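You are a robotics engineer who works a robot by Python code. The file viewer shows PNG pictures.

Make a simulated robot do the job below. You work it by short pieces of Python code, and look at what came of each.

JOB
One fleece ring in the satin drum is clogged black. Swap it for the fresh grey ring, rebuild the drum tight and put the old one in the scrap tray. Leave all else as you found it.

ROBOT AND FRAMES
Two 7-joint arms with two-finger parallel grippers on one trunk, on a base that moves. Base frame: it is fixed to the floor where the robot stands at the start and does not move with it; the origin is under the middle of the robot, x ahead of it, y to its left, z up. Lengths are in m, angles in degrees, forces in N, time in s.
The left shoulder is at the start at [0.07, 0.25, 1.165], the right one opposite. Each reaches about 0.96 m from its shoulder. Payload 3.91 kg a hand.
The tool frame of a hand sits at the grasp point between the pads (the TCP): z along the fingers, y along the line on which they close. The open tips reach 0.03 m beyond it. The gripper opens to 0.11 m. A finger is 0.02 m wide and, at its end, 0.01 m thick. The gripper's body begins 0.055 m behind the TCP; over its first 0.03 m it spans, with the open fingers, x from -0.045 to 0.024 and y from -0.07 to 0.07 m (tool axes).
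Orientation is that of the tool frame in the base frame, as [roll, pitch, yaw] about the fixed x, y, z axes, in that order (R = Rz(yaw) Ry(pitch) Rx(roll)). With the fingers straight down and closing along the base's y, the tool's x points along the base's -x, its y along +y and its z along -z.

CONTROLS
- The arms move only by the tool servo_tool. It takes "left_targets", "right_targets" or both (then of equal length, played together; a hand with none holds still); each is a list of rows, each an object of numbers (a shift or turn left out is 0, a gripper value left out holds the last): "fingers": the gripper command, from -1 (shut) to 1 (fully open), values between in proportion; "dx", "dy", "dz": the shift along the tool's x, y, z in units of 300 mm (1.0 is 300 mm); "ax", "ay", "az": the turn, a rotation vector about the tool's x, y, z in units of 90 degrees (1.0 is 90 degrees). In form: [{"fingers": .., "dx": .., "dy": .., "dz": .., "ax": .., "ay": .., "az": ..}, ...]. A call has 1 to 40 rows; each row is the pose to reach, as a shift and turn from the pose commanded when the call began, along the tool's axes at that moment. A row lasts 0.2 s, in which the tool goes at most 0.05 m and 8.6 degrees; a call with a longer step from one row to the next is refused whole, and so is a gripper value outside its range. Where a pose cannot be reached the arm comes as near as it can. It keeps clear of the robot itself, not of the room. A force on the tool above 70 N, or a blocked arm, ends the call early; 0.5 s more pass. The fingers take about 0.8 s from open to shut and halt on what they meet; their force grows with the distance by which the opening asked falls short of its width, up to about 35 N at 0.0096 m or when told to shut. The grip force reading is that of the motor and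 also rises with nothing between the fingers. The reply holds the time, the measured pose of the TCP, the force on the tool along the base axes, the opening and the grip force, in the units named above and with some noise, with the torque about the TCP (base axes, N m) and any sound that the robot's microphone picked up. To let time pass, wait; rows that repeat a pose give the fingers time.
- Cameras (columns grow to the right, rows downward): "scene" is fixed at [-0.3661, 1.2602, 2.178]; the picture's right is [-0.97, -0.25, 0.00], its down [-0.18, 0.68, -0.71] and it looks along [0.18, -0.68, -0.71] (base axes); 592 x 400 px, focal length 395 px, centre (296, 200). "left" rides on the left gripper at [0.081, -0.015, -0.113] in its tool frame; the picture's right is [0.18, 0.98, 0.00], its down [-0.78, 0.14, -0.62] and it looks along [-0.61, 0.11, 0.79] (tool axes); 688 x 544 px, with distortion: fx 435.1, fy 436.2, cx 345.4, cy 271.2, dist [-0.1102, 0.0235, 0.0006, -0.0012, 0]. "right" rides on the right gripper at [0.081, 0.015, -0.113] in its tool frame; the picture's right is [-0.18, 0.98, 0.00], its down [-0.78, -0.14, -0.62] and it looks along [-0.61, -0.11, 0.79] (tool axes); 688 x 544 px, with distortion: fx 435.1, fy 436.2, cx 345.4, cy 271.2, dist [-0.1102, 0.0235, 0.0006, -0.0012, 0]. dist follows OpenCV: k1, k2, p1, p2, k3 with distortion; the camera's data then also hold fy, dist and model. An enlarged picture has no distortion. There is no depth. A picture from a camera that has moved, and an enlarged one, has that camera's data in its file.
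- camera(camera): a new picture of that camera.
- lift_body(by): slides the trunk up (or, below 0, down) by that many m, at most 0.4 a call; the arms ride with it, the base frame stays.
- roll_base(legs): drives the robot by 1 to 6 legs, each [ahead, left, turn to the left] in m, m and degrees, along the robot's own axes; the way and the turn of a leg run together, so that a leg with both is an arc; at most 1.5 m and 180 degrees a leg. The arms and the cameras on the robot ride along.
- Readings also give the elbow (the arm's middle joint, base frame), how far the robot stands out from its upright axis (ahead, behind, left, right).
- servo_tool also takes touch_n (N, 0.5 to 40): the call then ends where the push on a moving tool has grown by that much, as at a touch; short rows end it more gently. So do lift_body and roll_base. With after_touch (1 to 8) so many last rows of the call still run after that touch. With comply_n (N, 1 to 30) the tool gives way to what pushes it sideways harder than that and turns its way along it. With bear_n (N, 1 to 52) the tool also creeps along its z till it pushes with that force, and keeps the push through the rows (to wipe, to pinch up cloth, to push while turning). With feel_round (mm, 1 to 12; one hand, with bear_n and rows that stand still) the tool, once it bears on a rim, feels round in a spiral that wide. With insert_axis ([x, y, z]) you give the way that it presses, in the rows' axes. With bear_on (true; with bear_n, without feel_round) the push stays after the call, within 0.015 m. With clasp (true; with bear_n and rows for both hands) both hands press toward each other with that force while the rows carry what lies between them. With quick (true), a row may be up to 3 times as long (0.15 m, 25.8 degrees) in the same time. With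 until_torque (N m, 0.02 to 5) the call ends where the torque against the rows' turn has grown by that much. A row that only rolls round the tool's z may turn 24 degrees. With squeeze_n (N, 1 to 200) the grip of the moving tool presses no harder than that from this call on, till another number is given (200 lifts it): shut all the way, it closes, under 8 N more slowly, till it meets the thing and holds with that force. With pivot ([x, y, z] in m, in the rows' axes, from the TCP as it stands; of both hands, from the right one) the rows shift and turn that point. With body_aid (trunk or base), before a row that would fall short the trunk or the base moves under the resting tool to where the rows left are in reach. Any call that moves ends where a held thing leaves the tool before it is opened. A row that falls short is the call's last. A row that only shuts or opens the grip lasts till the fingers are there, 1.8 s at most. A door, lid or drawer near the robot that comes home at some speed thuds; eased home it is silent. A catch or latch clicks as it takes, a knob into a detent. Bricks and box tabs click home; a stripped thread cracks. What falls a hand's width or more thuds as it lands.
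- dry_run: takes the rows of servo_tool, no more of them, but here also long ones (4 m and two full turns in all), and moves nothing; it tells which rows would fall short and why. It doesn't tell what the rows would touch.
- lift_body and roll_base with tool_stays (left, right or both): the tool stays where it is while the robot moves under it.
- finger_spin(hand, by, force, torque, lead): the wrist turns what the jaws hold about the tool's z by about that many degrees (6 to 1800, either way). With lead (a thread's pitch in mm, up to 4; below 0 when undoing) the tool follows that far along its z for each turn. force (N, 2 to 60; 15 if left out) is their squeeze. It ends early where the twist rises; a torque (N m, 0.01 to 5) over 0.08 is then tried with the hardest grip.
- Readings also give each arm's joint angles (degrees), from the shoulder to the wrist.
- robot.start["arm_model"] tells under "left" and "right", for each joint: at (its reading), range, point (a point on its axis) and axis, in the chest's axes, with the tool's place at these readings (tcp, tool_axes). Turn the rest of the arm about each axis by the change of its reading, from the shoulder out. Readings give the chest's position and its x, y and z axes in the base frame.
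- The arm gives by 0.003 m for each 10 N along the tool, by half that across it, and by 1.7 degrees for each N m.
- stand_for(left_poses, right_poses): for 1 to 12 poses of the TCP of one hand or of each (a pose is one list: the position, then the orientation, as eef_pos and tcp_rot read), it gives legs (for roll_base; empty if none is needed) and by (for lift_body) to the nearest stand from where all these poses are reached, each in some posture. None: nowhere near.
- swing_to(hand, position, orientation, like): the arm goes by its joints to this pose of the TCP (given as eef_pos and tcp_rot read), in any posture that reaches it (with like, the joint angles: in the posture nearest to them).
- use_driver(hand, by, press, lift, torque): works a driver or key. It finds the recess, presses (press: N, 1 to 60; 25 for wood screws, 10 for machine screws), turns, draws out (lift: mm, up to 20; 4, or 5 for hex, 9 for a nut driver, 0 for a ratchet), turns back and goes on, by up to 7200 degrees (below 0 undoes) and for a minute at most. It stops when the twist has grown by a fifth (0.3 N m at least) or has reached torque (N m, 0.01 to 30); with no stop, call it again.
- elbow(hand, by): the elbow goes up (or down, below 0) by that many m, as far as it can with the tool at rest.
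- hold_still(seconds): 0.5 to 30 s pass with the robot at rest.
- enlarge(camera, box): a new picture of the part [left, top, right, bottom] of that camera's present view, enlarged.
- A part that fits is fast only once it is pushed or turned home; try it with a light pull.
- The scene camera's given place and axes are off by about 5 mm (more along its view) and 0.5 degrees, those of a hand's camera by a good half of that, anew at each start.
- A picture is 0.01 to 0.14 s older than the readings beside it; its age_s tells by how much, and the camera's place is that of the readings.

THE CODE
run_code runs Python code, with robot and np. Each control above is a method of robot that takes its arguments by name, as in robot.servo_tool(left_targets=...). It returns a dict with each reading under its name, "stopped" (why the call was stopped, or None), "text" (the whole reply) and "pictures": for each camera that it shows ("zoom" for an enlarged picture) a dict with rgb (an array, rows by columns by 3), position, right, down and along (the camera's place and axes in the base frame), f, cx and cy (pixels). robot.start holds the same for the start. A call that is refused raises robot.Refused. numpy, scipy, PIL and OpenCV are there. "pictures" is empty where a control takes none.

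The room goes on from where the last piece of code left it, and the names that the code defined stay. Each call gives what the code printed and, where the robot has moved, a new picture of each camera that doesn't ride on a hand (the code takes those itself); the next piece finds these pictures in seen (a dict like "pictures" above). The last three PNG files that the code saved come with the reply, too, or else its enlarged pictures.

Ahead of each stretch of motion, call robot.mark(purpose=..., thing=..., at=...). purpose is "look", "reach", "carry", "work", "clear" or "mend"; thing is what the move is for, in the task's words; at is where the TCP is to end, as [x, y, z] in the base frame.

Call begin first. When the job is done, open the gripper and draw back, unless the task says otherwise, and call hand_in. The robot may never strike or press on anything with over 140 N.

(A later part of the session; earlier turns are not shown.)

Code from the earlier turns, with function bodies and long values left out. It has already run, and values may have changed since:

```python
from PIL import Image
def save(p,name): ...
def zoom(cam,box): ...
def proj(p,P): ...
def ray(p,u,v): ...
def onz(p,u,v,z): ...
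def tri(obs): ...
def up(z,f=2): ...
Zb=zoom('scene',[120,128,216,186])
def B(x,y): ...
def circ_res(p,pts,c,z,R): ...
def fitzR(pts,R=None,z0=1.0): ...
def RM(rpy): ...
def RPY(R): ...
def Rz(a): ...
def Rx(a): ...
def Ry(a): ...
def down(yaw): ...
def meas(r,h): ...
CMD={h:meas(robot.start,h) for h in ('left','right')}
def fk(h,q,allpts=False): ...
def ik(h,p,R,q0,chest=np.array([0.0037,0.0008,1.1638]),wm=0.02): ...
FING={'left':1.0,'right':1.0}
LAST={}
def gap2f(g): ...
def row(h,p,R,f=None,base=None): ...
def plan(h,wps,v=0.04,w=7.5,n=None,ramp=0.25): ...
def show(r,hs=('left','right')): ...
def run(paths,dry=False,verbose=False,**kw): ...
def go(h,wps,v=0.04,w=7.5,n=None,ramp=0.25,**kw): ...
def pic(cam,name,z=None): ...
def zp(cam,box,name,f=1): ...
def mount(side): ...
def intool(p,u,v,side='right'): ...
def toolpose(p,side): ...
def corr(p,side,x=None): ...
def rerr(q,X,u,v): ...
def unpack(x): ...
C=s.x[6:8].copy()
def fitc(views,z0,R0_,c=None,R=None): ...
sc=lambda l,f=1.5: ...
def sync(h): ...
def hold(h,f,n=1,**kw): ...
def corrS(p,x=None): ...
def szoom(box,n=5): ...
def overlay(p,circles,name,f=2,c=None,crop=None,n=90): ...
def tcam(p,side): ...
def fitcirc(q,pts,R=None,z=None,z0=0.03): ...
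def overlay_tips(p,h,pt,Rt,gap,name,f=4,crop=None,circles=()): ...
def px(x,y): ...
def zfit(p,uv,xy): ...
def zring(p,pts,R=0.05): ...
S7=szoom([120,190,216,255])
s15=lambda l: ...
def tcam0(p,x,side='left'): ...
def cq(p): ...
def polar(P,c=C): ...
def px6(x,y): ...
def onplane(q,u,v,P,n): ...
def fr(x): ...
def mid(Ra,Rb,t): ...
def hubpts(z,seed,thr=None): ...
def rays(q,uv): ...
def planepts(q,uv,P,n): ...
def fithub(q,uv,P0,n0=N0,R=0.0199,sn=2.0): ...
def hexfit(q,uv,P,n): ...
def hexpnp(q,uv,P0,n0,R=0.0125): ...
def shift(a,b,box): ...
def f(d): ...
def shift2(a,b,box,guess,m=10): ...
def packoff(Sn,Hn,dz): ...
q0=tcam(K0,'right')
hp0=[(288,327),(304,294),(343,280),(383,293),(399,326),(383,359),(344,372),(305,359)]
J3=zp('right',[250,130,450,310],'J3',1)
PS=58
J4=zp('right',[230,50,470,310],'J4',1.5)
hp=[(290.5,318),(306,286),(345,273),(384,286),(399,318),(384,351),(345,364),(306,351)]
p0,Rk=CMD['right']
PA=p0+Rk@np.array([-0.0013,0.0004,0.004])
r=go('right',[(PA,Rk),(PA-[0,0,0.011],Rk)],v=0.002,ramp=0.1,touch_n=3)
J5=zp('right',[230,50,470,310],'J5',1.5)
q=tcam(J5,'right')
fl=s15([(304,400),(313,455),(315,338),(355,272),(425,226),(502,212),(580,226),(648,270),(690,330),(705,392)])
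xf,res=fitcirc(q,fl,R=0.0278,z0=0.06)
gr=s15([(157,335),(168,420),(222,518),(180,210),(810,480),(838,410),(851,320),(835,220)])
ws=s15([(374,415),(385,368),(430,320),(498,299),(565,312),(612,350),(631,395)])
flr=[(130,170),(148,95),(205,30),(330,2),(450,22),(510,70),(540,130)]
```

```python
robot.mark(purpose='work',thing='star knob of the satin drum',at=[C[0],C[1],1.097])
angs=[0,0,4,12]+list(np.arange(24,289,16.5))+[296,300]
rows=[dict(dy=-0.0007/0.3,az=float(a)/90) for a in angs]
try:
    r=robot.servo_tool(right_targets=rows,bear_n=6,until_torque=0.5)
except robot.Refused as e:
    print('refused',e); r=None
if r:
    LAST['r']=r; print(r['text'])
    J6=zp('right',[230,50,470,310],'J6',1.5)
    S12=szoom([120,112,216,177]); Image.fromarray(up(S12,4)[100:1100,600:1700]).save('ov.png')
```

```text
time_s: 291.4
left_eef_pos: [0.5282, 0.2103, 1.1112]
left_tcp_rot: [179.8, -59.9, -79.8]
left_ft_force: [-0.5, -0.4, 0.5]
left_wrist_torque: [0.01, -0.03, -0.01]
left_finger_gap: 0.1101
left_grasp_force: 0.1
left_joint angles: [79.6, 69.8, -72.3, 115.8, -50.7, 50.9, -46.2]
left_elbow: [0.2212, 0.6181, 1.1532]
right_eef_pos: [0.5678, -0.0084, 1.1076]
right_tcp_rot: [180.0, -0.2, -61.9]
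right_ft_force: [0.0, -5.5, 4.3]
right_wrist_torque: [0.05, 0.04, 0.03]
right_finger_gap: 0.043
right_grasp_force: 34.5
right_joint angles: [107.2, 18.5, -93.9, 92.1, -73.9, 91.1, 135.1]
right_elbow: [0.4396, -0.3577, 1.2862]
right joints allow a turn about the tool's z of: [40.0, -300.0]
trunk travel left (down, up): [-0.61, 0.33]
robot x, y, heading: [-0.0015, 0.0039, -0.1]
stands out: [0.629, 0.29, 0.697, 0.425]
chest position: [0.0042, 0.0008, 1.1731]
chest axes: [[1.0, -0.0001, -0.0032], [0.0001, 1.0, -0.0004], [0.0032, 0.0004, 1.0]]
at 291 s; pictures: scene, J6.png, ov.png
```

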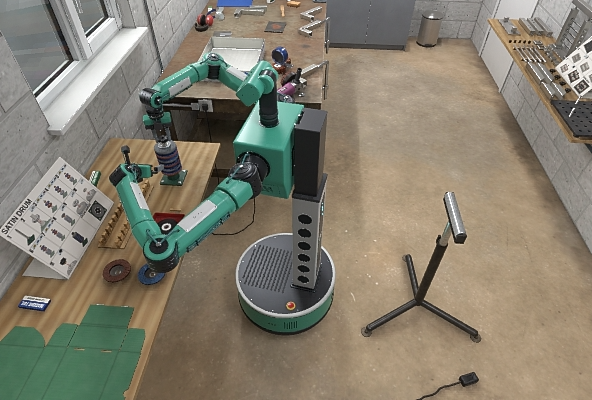

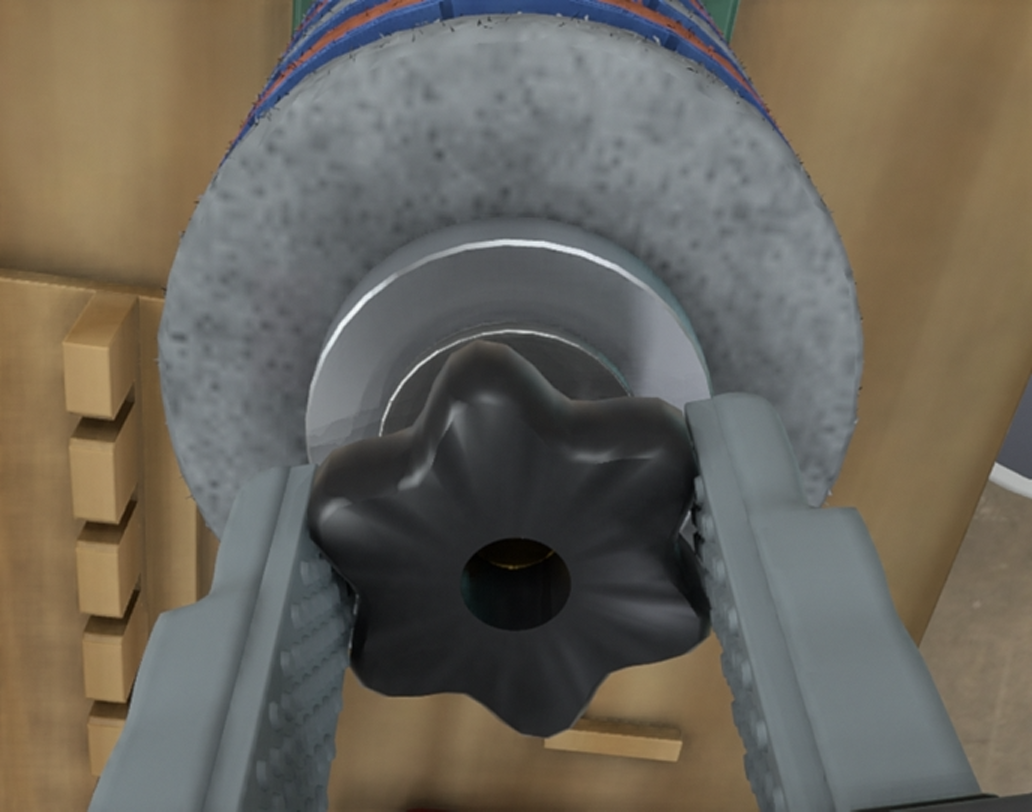

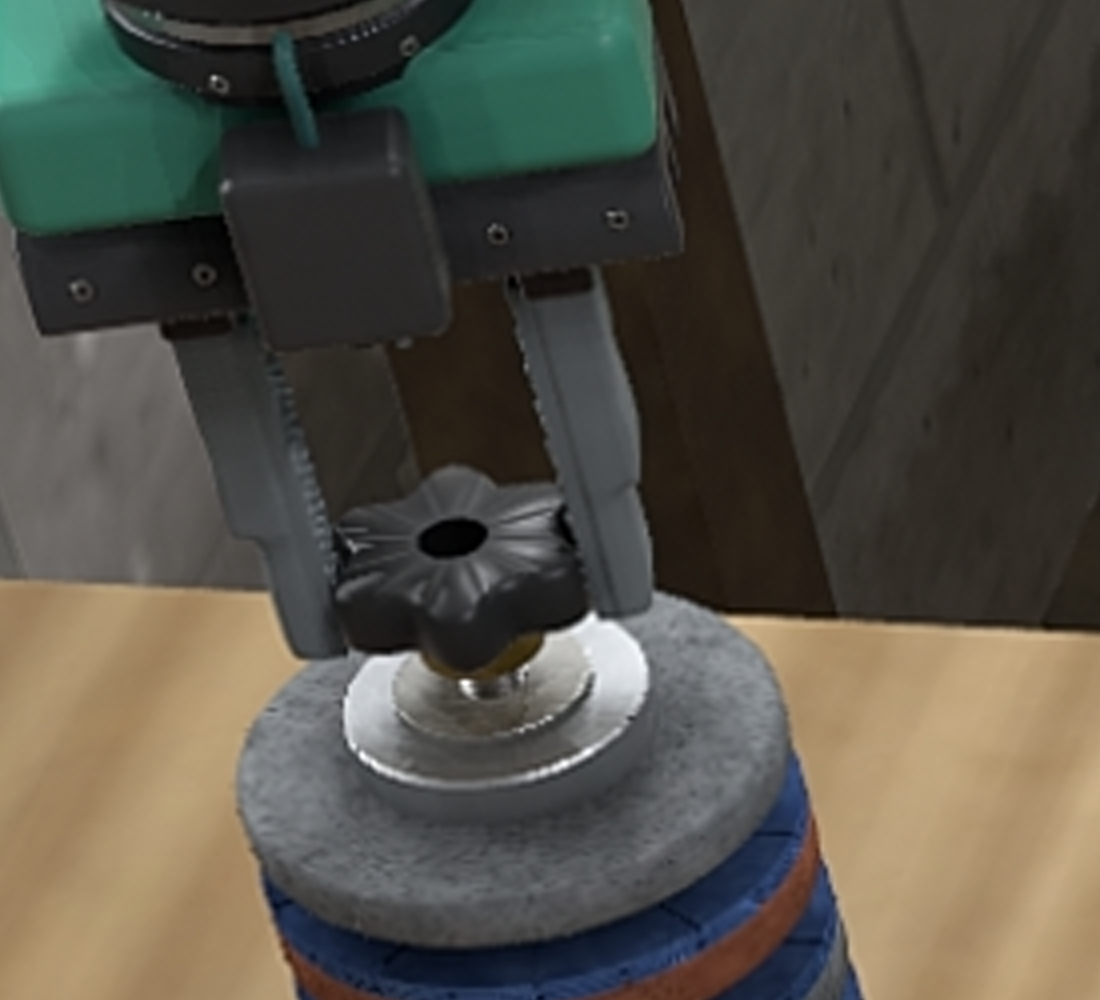

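```python
Rk=down(PS-300)
CMD['right']=(np.array([0.5682,-0.0077,1.1065]),Rk)
p0=CMD['right'][0]
r=go('right',[(p0+[0,-0.0008,0.0032],Rk)],v=0.002,ramp=0)
J7=zp('right',[230,50,470,310],'J7',1.5)
```

```text
t 291.9 stopped: None
  right [ 0.5679 -0.0084  1.1076] [180.0, -0.2, -62.0] err mm [-0.3  0.1 -2.1] F [-0.9, -5.1, 0.5] T [0.09, -0.08, 0.03] gap 0.043 grip 35.1 q [107.3, 18.5, -93.9, 92.1, -73.9, 91.1, 135.2]
at 292 s; pictures: scene, J7.png
```

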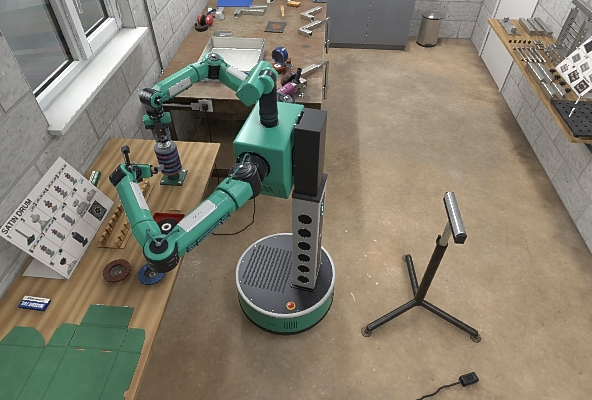

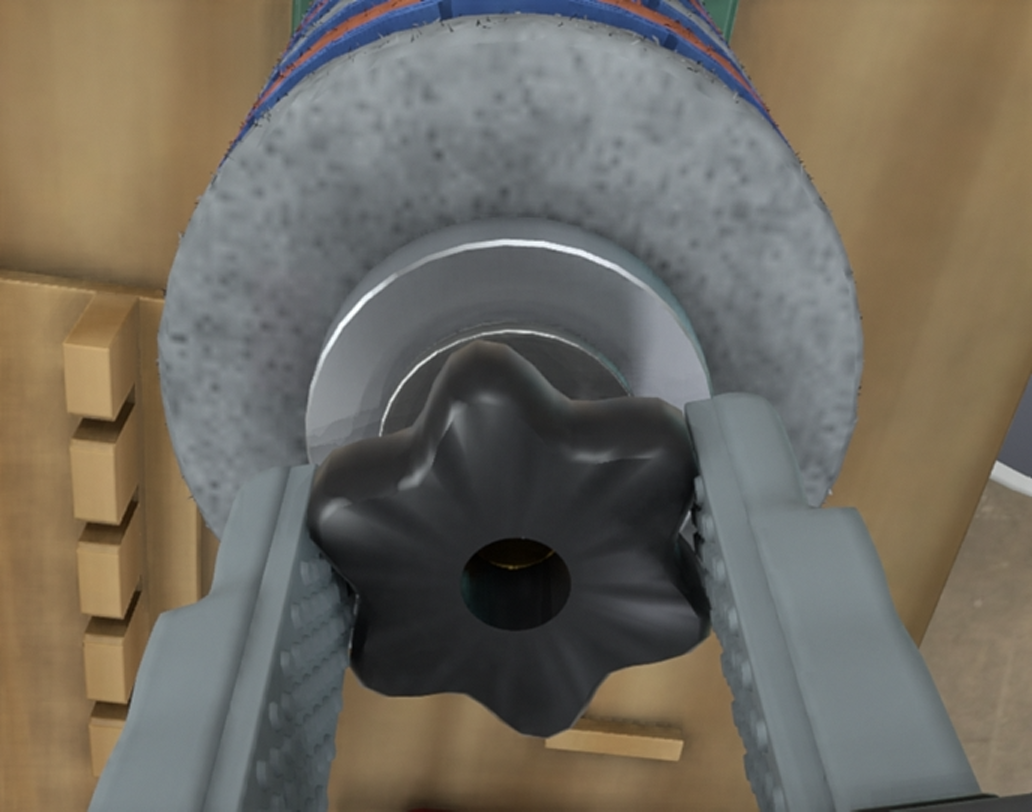

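```python
p0=CMD['right'][0]
r=go('right',[(p0+[-0.0002,-0.0015,0.003],Rk)],v=0.002,ramp=0)
J8=zp('right',[230,50,470,310],'J8',1.5)
```

```text
t 292.5 stopped: None
  right [ 0.5678 -0.0084  1.1076] [180.0, -0.1, -62.0] err mm [-0.2  1.6 -5.1] F [-0.4, -0.3, -6.4] T [0.07, -0.05, -0.04] gap 0.043 grip 34.9 q [107.3, 18.7, -93.9, 92.5, -73.9, 91.0, 135.3]
at 293 s; pictures: scene, J8.png
```

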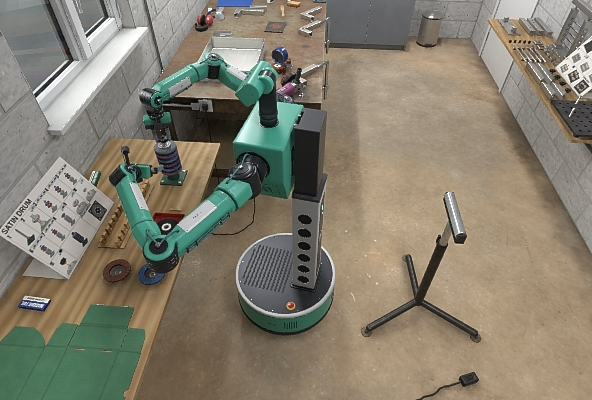

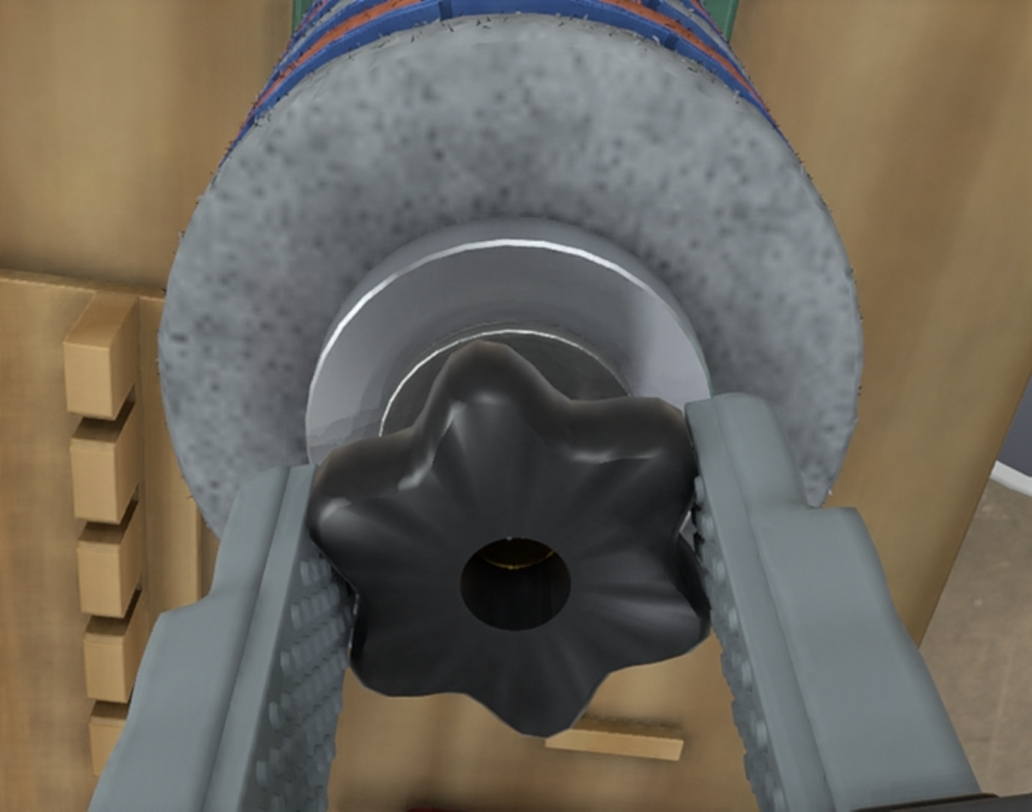

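```python
OPEN=gap2f(0.060)
def prof(total,step):
    n=int(np.ceil(abs(total)/step/0.85))
    while True:
        t=np.arange(1,n+1)/n; a=0.15; vm=1/(1-a)
        s=np.where(t<a,vm*t*t/(2*a),np.where(t>1-a,1-vm*(1-t)**2/(2*a),vm*(t-a/2)))
        if np.diff(np.r_[0,s]).max()*abs(total)<step: return s*total
        n+=1
def brief(r): print('t',r['time_s'],r['stopped'],r['right_eef_pos'],r['right_tcp_rot'],'F',r['right_ft_force'],'T',r['right_wrist_torque'],'gap',r['right_finger_gap'],'q7',r['right_joint angles'][6])
def back(by=300,dz=0.0,dxy=(0,0)):
    base=dict(dx=dxy[0]/0.3,dy=dxy[1]/0.3,dz=dz/0.3)
    rows=[dict(fingers=OPEN,**base)]*2+[dict(az=-float(a)/90,**base) for a in prof(by,23.5)]
    r=robot.servo_tool(right_targets=rows); LAST['r']=r; brief(r)
    r=robot.servo_tool(right_targets=[dict(fingers=-1)]); LAST['r']=r; brief(r); return r
def fwd(by=300,step=22,tq=0.4):
    rows=[dict(az=float(a)/90,dz=float(a)/360*0.00175/0.3) for a in prof(by,step)]
    r=robot.servo_tool(right_targets=rows,until_torque=tq); LAST['r']=r; brief(r); return r
r=back(300,dz=0.003)
J9=zp('right',[230,50,470,310],'J9',1)
try: r=fwd()
except robot.Refused as e: print('refused',e)
J10=zp('right',[230,50,470,310],'J10',1)
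```

```text
t 296.6 None [0.5688, -0.0089, 1.1084] [179.9, 0.0, -122.0] F [-0.4, 0.3, -0.7] T [0.03, 0.0, -0.03] gap 0.0601 q7 -162.8
t 297.6 None [0.5679, -0.0086, 1.1076] [179.7, 0.1, -121.6] F [-4.3, 2.0, 0.3] T [0.02, 0.11, -0.01] gap 0.0429 q7 -163.1
t 301.5 None [0.569, -0.0083, 1.1073] [179.8, 0.0, -61.7] F [1.3, 4.6, -0.3] T [0.03, 0.03, 0.05] gap 0.0429 q7 133.1
at 301 s; pictures: scene, J9.png, J10.png
```

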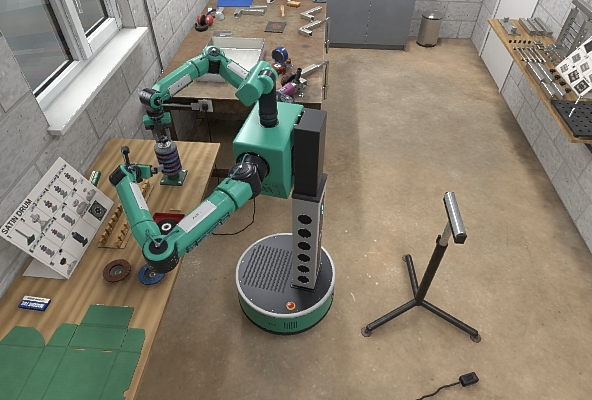

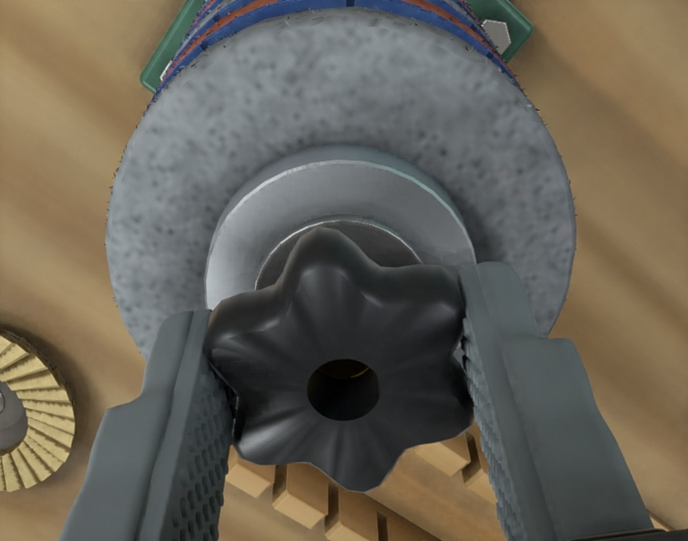

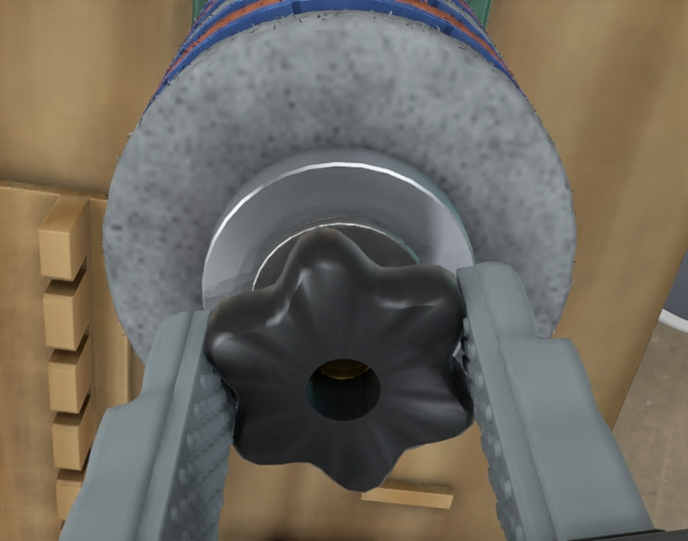

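```python
for i in range(4):
    r=back(300,dxy=(-0.0006,-0.0003) if i==0 else (0,0))
    if r['stopped']: break
    r=fwd()
    if r['stopped']: print(r['text']); break
J11=zp('right',[250,130,450,310],'J11',1)
S13=szoom([120,128,216,186]); Zbc=corrS(Zb)
print(shift2(Zb,S13,(250,80,282,100),(0,-3)))
Image.fromarray(np.hstack([up(Zb,5)[200:900,1000:1800],up(S13,5)[200:900,1000:1800]])).save('ov.png')
```

```text
t 306.5 None [0.5687, -0.0075, 1.1076] [179.8, -0.1, -121.9] F [0.3, 0.1, 0.4] T [-0.01, 0.03, -0.02] gap 0.0599 q7 -163.0
t 307.8 None [0.5679, -0.0085, 1.1081] [-179.8, 0.1, -121.9] F [-1.4, 0.3, 2.1] T [0.04, -0.03, 0.04] gap 0.0432 q7 -162.7
t 311.4 None [0.5677, -0.0092, 1.1061] [-179.6, 0.1, -61.8] F [0.9, 5.1, 0.3] T [0.01, -0.05, 0.0] gap 0.0432 q7 133.5
t 316.0 None [0.5694, -0.0097, 1.1053] [179.7, -0.1, -121.8] F [-0.1, 0.2, -0.2] T [0.0, -0.01, 0.0] gap 0.0602 q7 -163.0
t 317.1 None [0.568, -0.0079, 1.1061] [-180.0, 0.1, -121.9] F [-2.4, 2.0, 0.3] T [0.04, -0.04, -0.03] gap 0.0428 q7 -162.7
t 320.9 None [0.5678, -0.0079, 1.1039] [180.0, 0.1, -62.1] F [1.0, 4.7, 0.2] T [-0.02, 0.01, 0.04] gap 0.0428 q7 134.1
t 325.8 None [0.5678, -0.0089, 1.1036] [179.7, -0.1, -121.6] F [-0.2, -0.6, 0.3] T [0.02, -0.02, 0.01] gap 0.0601 q7 -162.9
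t 326.8 None [0.5678, -0.0087, 1.1036] [179.9, 0.1, -121.9] F [-1.1, 0.9, -0.3] T [0.04, 0.01, 0.02] gap 0.0433 q7 -162.7
t 330.5 None [0.568, -0.0091, 1.1024] [-179.9, 0.0, -62.2] F [0.7, 0.8, 0.1] T [0.03, -0.03, 0.04] gap 0.0433 q7 134.4
t 334.7 None [0.5685, -0.0083, 1.1031] [179.9, -0.1, -121.7] F [0.8, 0.2, -0.7] T [-0.02, -0.02, 0.05] gap 0.0603 q7 -163.0
t 335.7 None [0.5686, -0.0079, 1.1041] [-179.8, 0.1, -121.7] F [-2.6, 0.7, -0.1] T [0.01, -0.05, 0.0] gap 0.0435 q7 -162.8
t 339.5 None [0.5678, -0.0095, 1.1024] [-179.8, 0.0, -61.7] F [2.0, 1.3, -0.5] T [0.02, 0.0, 0.04] gap 0.0435 q7 134.3
(array([ 0.0722, -0.5116]), 0.91)
at 340 s; pictures: scene, J11.png, ov.png
```

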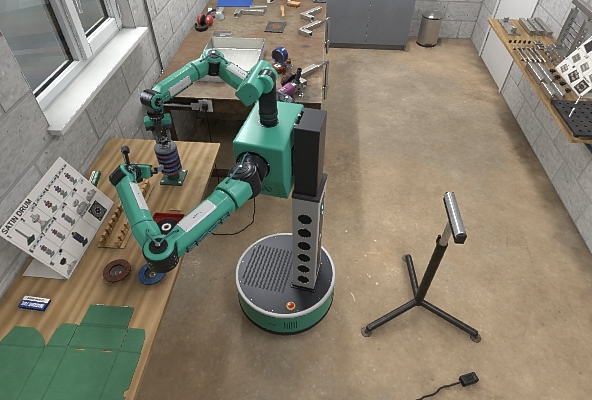

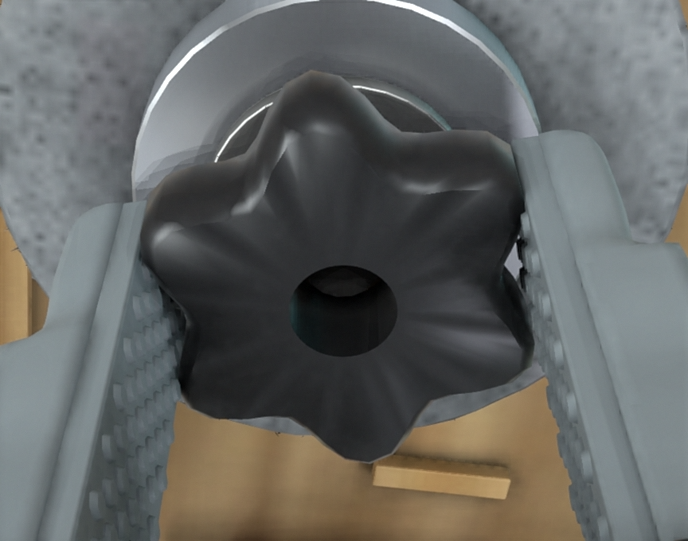

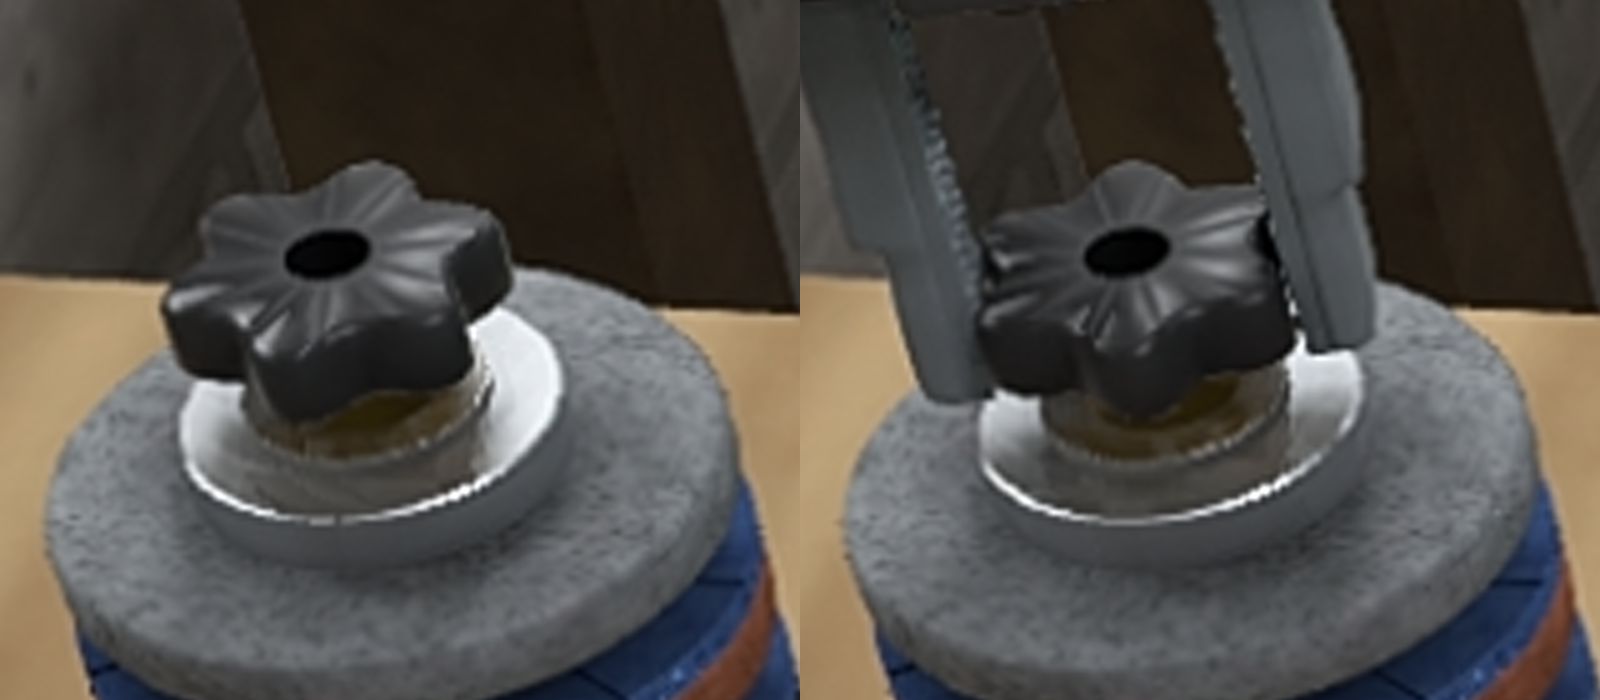

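```python
r=back(180,dz=0.003)
rows=[dict(az=float(a)/90,dz=float(min(a,100))/360*0.00175/0.3) for a in np.arange(4,161,4)]
r=robot.servo_tool(right_targets=rows,until_torque=0.8); LAST['r']=r; print(r['text'])
J12=zp('right',[250,130,450,310],'J12',1)
S13=szoom([120,128,216,186]); print(shift2(Zb,S13,(250,80,282,100),(0,-1)))
Image.fromarray(np.hstack([up(Zb,5)[200:900,1000:1800],up(S13,5)[200:900,1000:1800]])).save('ov.png')
```

```text
t 342.4 None [0.5691, -0.0098, 1.1002] [179.7, 0.0, 118.5] F [-0.5, 0.4, -0.1] T [-0.02, -0.01, 0.0] gap 0.0601 q7 -43.6
t 343.3 None [0.5693, -0.0101, 1.0997] [-179.8, 0.1, 118.4] F [-1.6, -2.9, 0.0] T [0.03, -0.07, -0.02] gap 0.0431 q7 -43.7
time_s: 348.9
left_eef_pos: [0.5289, 0.2111, 1.111]
left_tcp_rot: [179.8, -59.9, -79.8]
left_ft_force: [0.3, 0.7, 0.4]
left_wrist_torque: [-0.01, 0.0, 0.0]
left_finger_gap: 0.1101
left_grasp_force: 0.2
left_joint angles: [79.4, 69.8, -72.4, 115.9, -50.8, 50.7, -46.3]
left_elbow: [0.2234, 0.619, 1.1557]
right_eef_pos: [0.5674, -0.0084, 1.0988]
right_tcp_rot: [-179.9, 0.3, 25.0]
right_ft_force: [-1.6, 2.0, -0.8]
right_wrist_torque: [-0.48, -0.08, -0.42]
right_finger_gap: 0.0431
right_grasp_force: 34.5
right_joint angles: [104.2, 18.8, -91.7, 92.9, -76.4, 92.2, 49.1]
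right_elbow: [0.441, -0.3604, 1.2724]
right joints allow a turn about the tool's z of: [150.0, -220.0]
trunk travel left (down, up): [-0.613, 0.327]
robot x, y, heading: [-0.0015, 0.0039, -0.1]
stands out: [0.672, 0.29, 0.698, 0.424]
chest position: [0.0058, 0.0016, 1.1772]
chest axes: [[1.0, 0.0, -0.0036], [0.0, 1.0, -0.0013], [0.0036, 0.0013, 1.0]]
stopped in row 24 (right hand): the torque grew by the amount asked; the commanded pose is now the measured one
Traceback (most recent call last):
  File "code71", line 6, in <module>
    S13=szoom([120,128,216,186]); print(shift2(Zb,S13,(250,80,282,100),(0,-1)))
                                        ~~~~~~^^^^^^^^^^^^^^^^^^^^^^^^^^^^^^^^
  File "code55", line 11, in shift2
    return np.array([i+X0-x0+sub(*c[j,i-1:i+2]),j+Y0-y0+sub(*c[j-1:j+2,i])]),round(float(c.max()),2)
                             ~~~^^^^^^^^^^^^^^^
TypeError: shift2.<locals>.<lambda>() missing 3 required positional arguments: 'l', 'mm', and 'rr'
at 349 s; pictures: scene, J12.png
```

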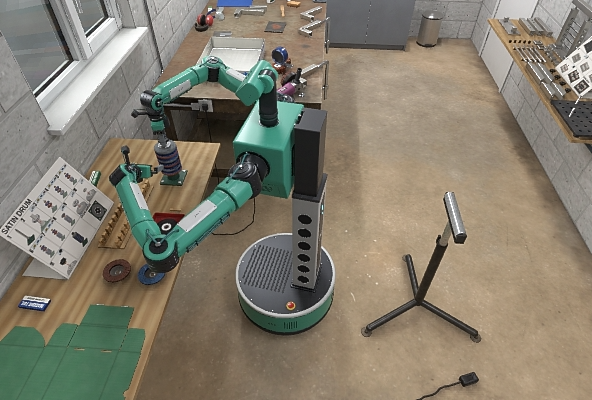

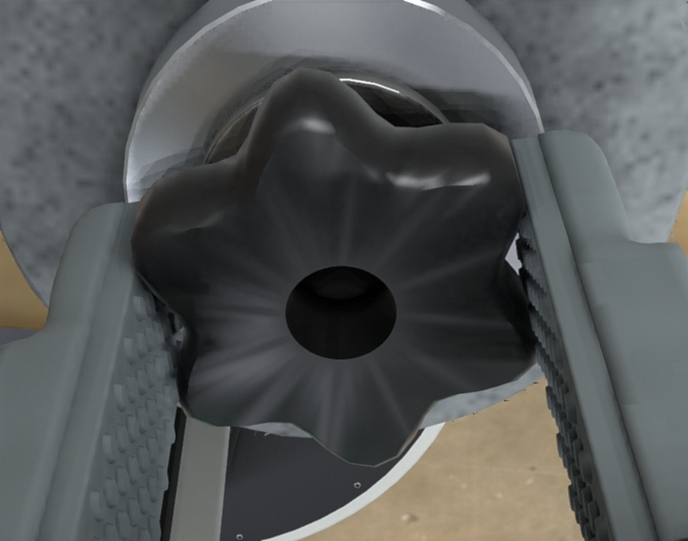

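```python
r=robot.servo_tool(right_targets=[dict(az=a/90) for a in (1,2,3,4,5)],until_torque=2.5); LAST['r']=r; brief(r)
J13=zp('right',[250,130,450,310],'J13',1)
```

```text
t 350.3 None [0.5673, -0.0085, 1.0987] [180.0, 0.3, 22.8] F [3.0, 2.4, -0.5] T [-0.26, 0.0, 0.98] gap 0.0431 q7 51.4
at 350 s; pictures: scene, J13.png
```

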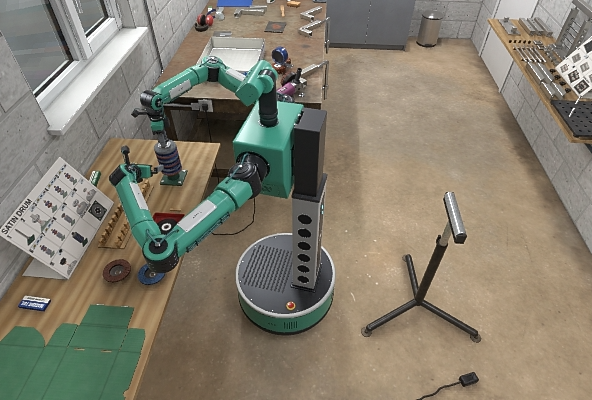

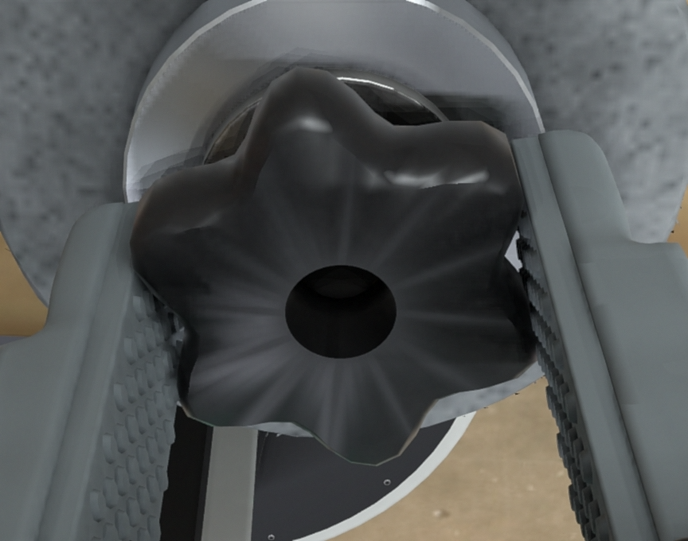

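```python
r=robot.servo_tool(right_targets=[dict(az=a/90) for a in (1,2,3)],until_torque=1.5); LAST['r']=r; brief(r); print([l for l in r['text'].split('\n') if 'sound' in l or 'heard' in l or 'micro' in l])
J14=zp('right',[250,130,450,310],'J14',1)
```

```text
t 351.1 None [0.5671, -0.0084, 1.0987] [180.0, 0.4, 20.0] F [0.0, 0.1, -1.0] T [0.18, 0.0, 1.15] gap 0.0432 q7 54.1
[]
at 351 s; pictures: scene, J14.png
```

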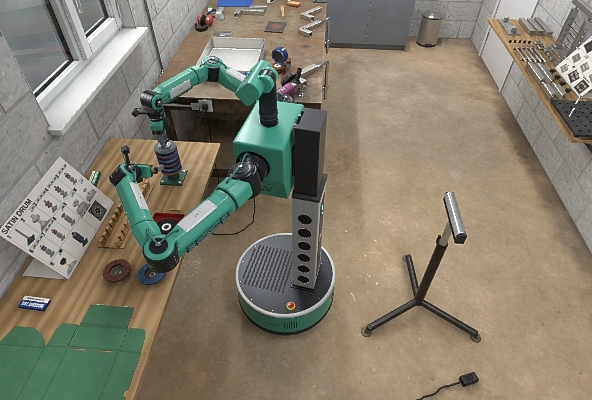

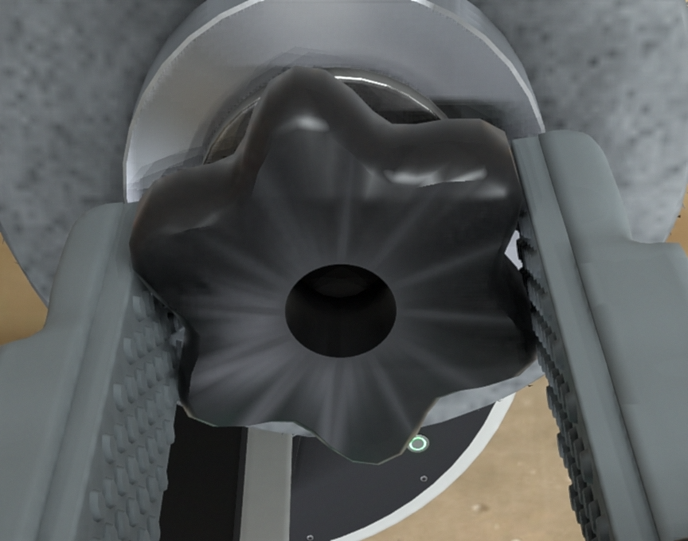

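```python
CMD['right']=(np.array([0.5678,-0.0087,1.0990]),down(-162)); FING['right']=-1
END=np.array([0.50,-0.19,1.18])
robot.mark(purpose='clear',thing='star knob of the satin drum',at=list(END))
r=hold('right',gap2f(0.075))
p0=CMD['right'][0]
wp=[(p0+[0,0,0.045],down(-162),1.0),(END,down(-125),1.0)]
go('right',wp,dry=True)
r=go('right',wp,v=0.035)
S14=szoom([120,128,216,186]); print(shift2(Zb,S14,(250,80,282,100),(0,0)))
Image.fromarray(np.hstack([up(Zb,3)[100:1150,550:1350],up(S14,3)[100:1150,550:1350]])).save('ov.png')
pl=pic('left','l10'); pr=pic('right','r10')
```

```text
t 351.9 stopped: None
  right [ 0.5657 -0.0099  1.0973] [-180.0, 0.4, 17.8] err mm [-2.1 -1.2 -1.7] F [0.6, 0.1, -0.6] T [-0.02, 0.03, 0.02] gap 0.075 grip 0.0 q [104.5, 18.9, -92.1, 92.8, -76.0, 92.1, 55.9]
every row is in reach
t 354.4 stopped: None
  right [ 0.4989 -0.1926  1.1792] [179.9, 0.0, 54.5] err mm [-1.1 -2.6 -0.8] F [0.2, 0.5, 0.0] T [-0.06, 0.02, 0.04] gap 0.1102 grip 0.1 q [108.3, 45.2, -82.2, 111.0, -70.1, 104.2, 14.6]
(array([ 0.0743, -0.0574]), 0.95)
at 354 s; pictures: scene, ov.png, l10.png, r10.png
```

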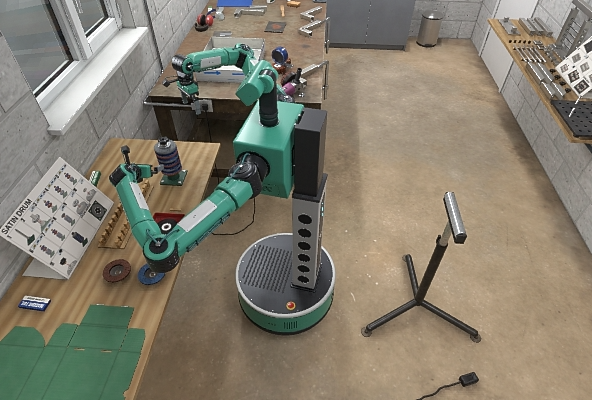

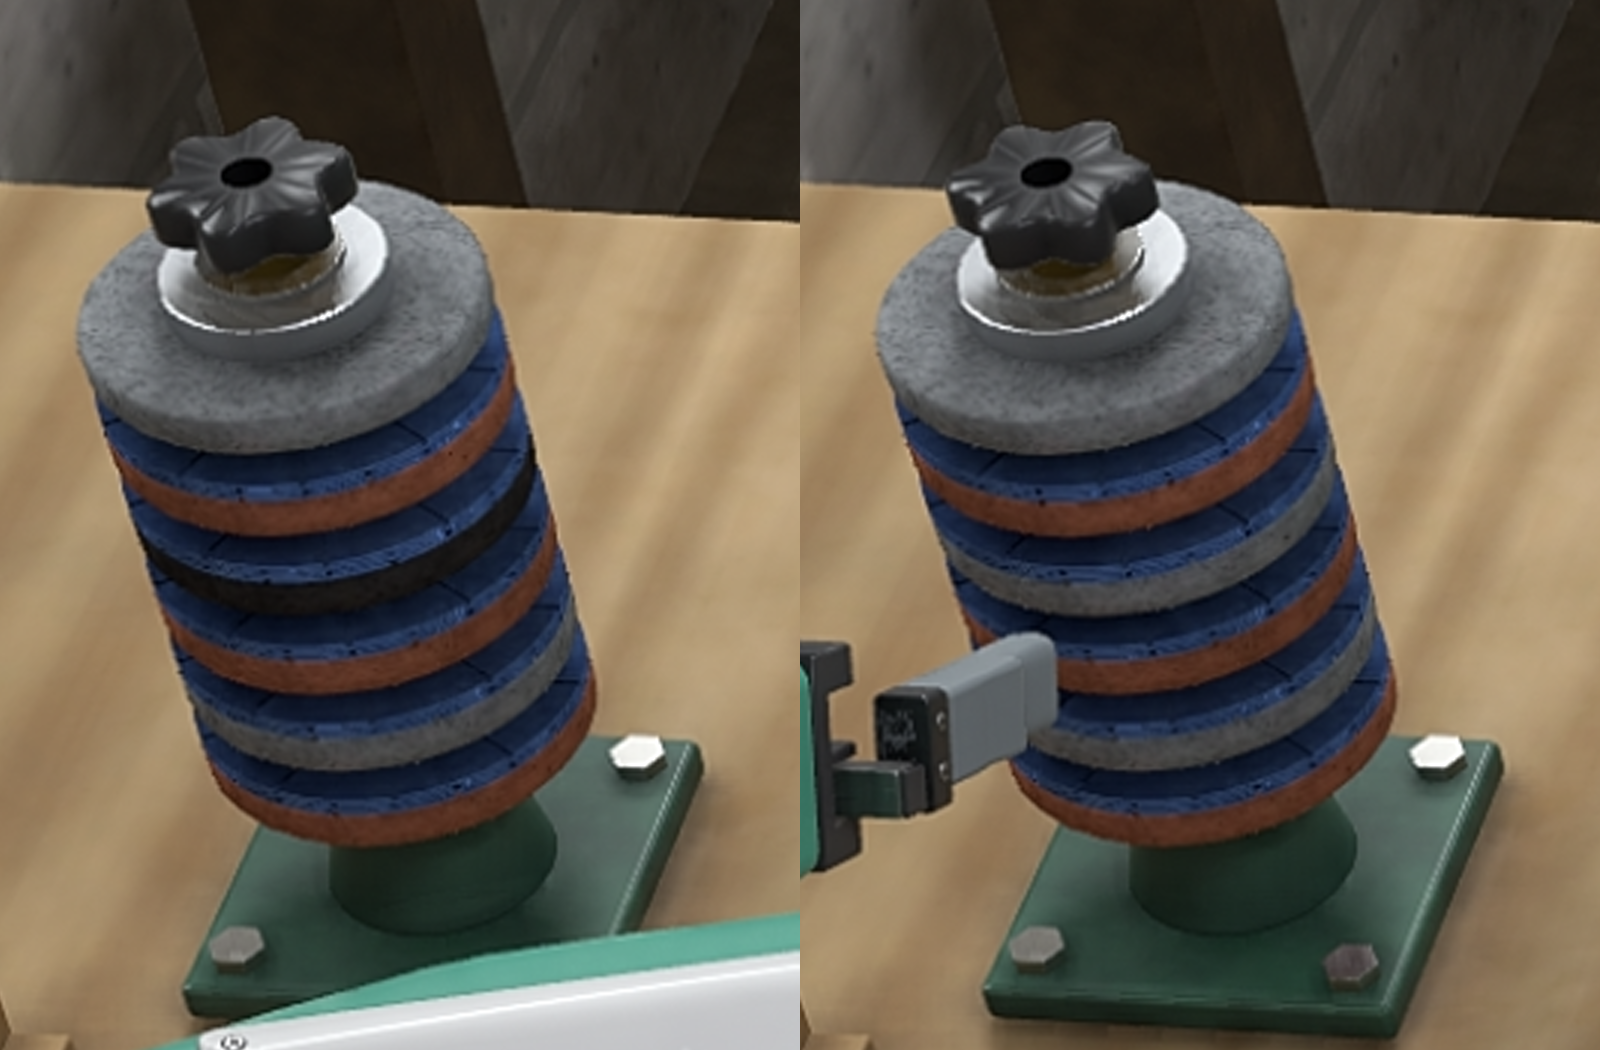

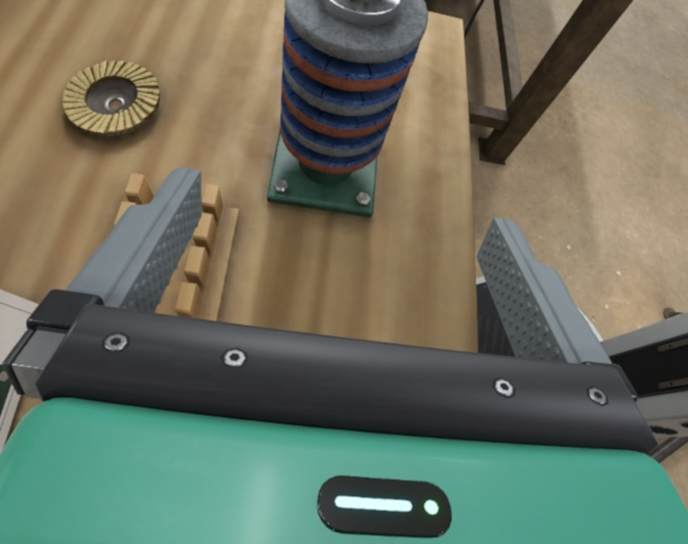

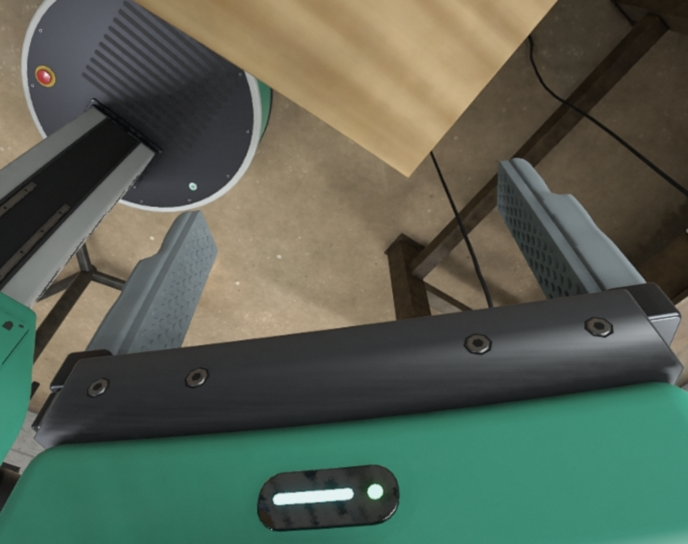

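```python
a=szoom([120,190,216,255],2); Image.fromarray(np.hstack([S7['rgb'],a['rgb']])).save('a.png')
b=zoom('scene',[0,120,230,300]); Image.fromarray(np.hstack([np.asarray(Image.open('z0.png')),b['rgb']])).save('b.png')
```

```text
at 354 s; pictures: a.png, b.png
```

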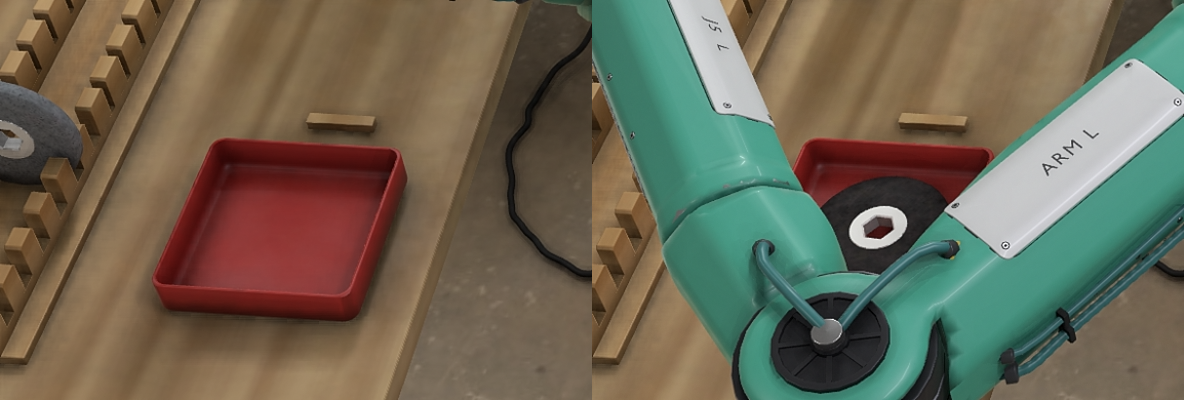

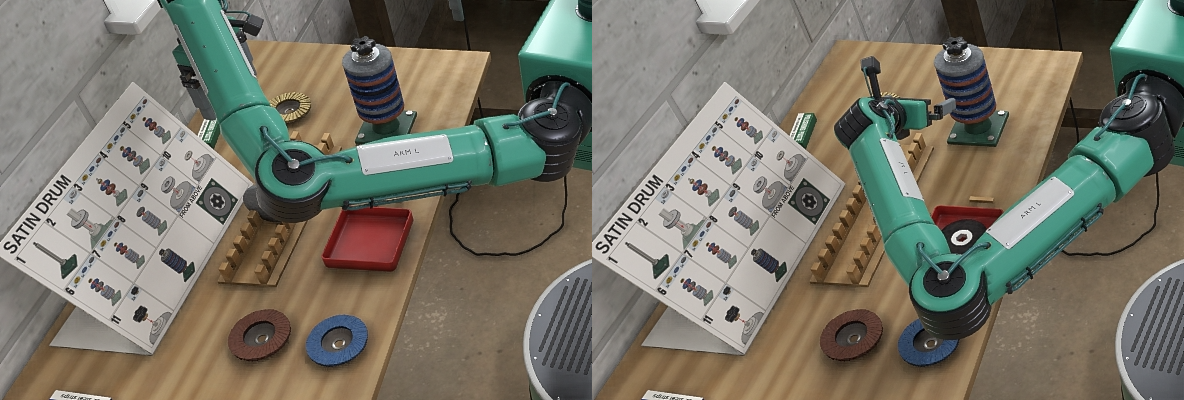

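Request:
hand_in()

```text
Handed in.
```

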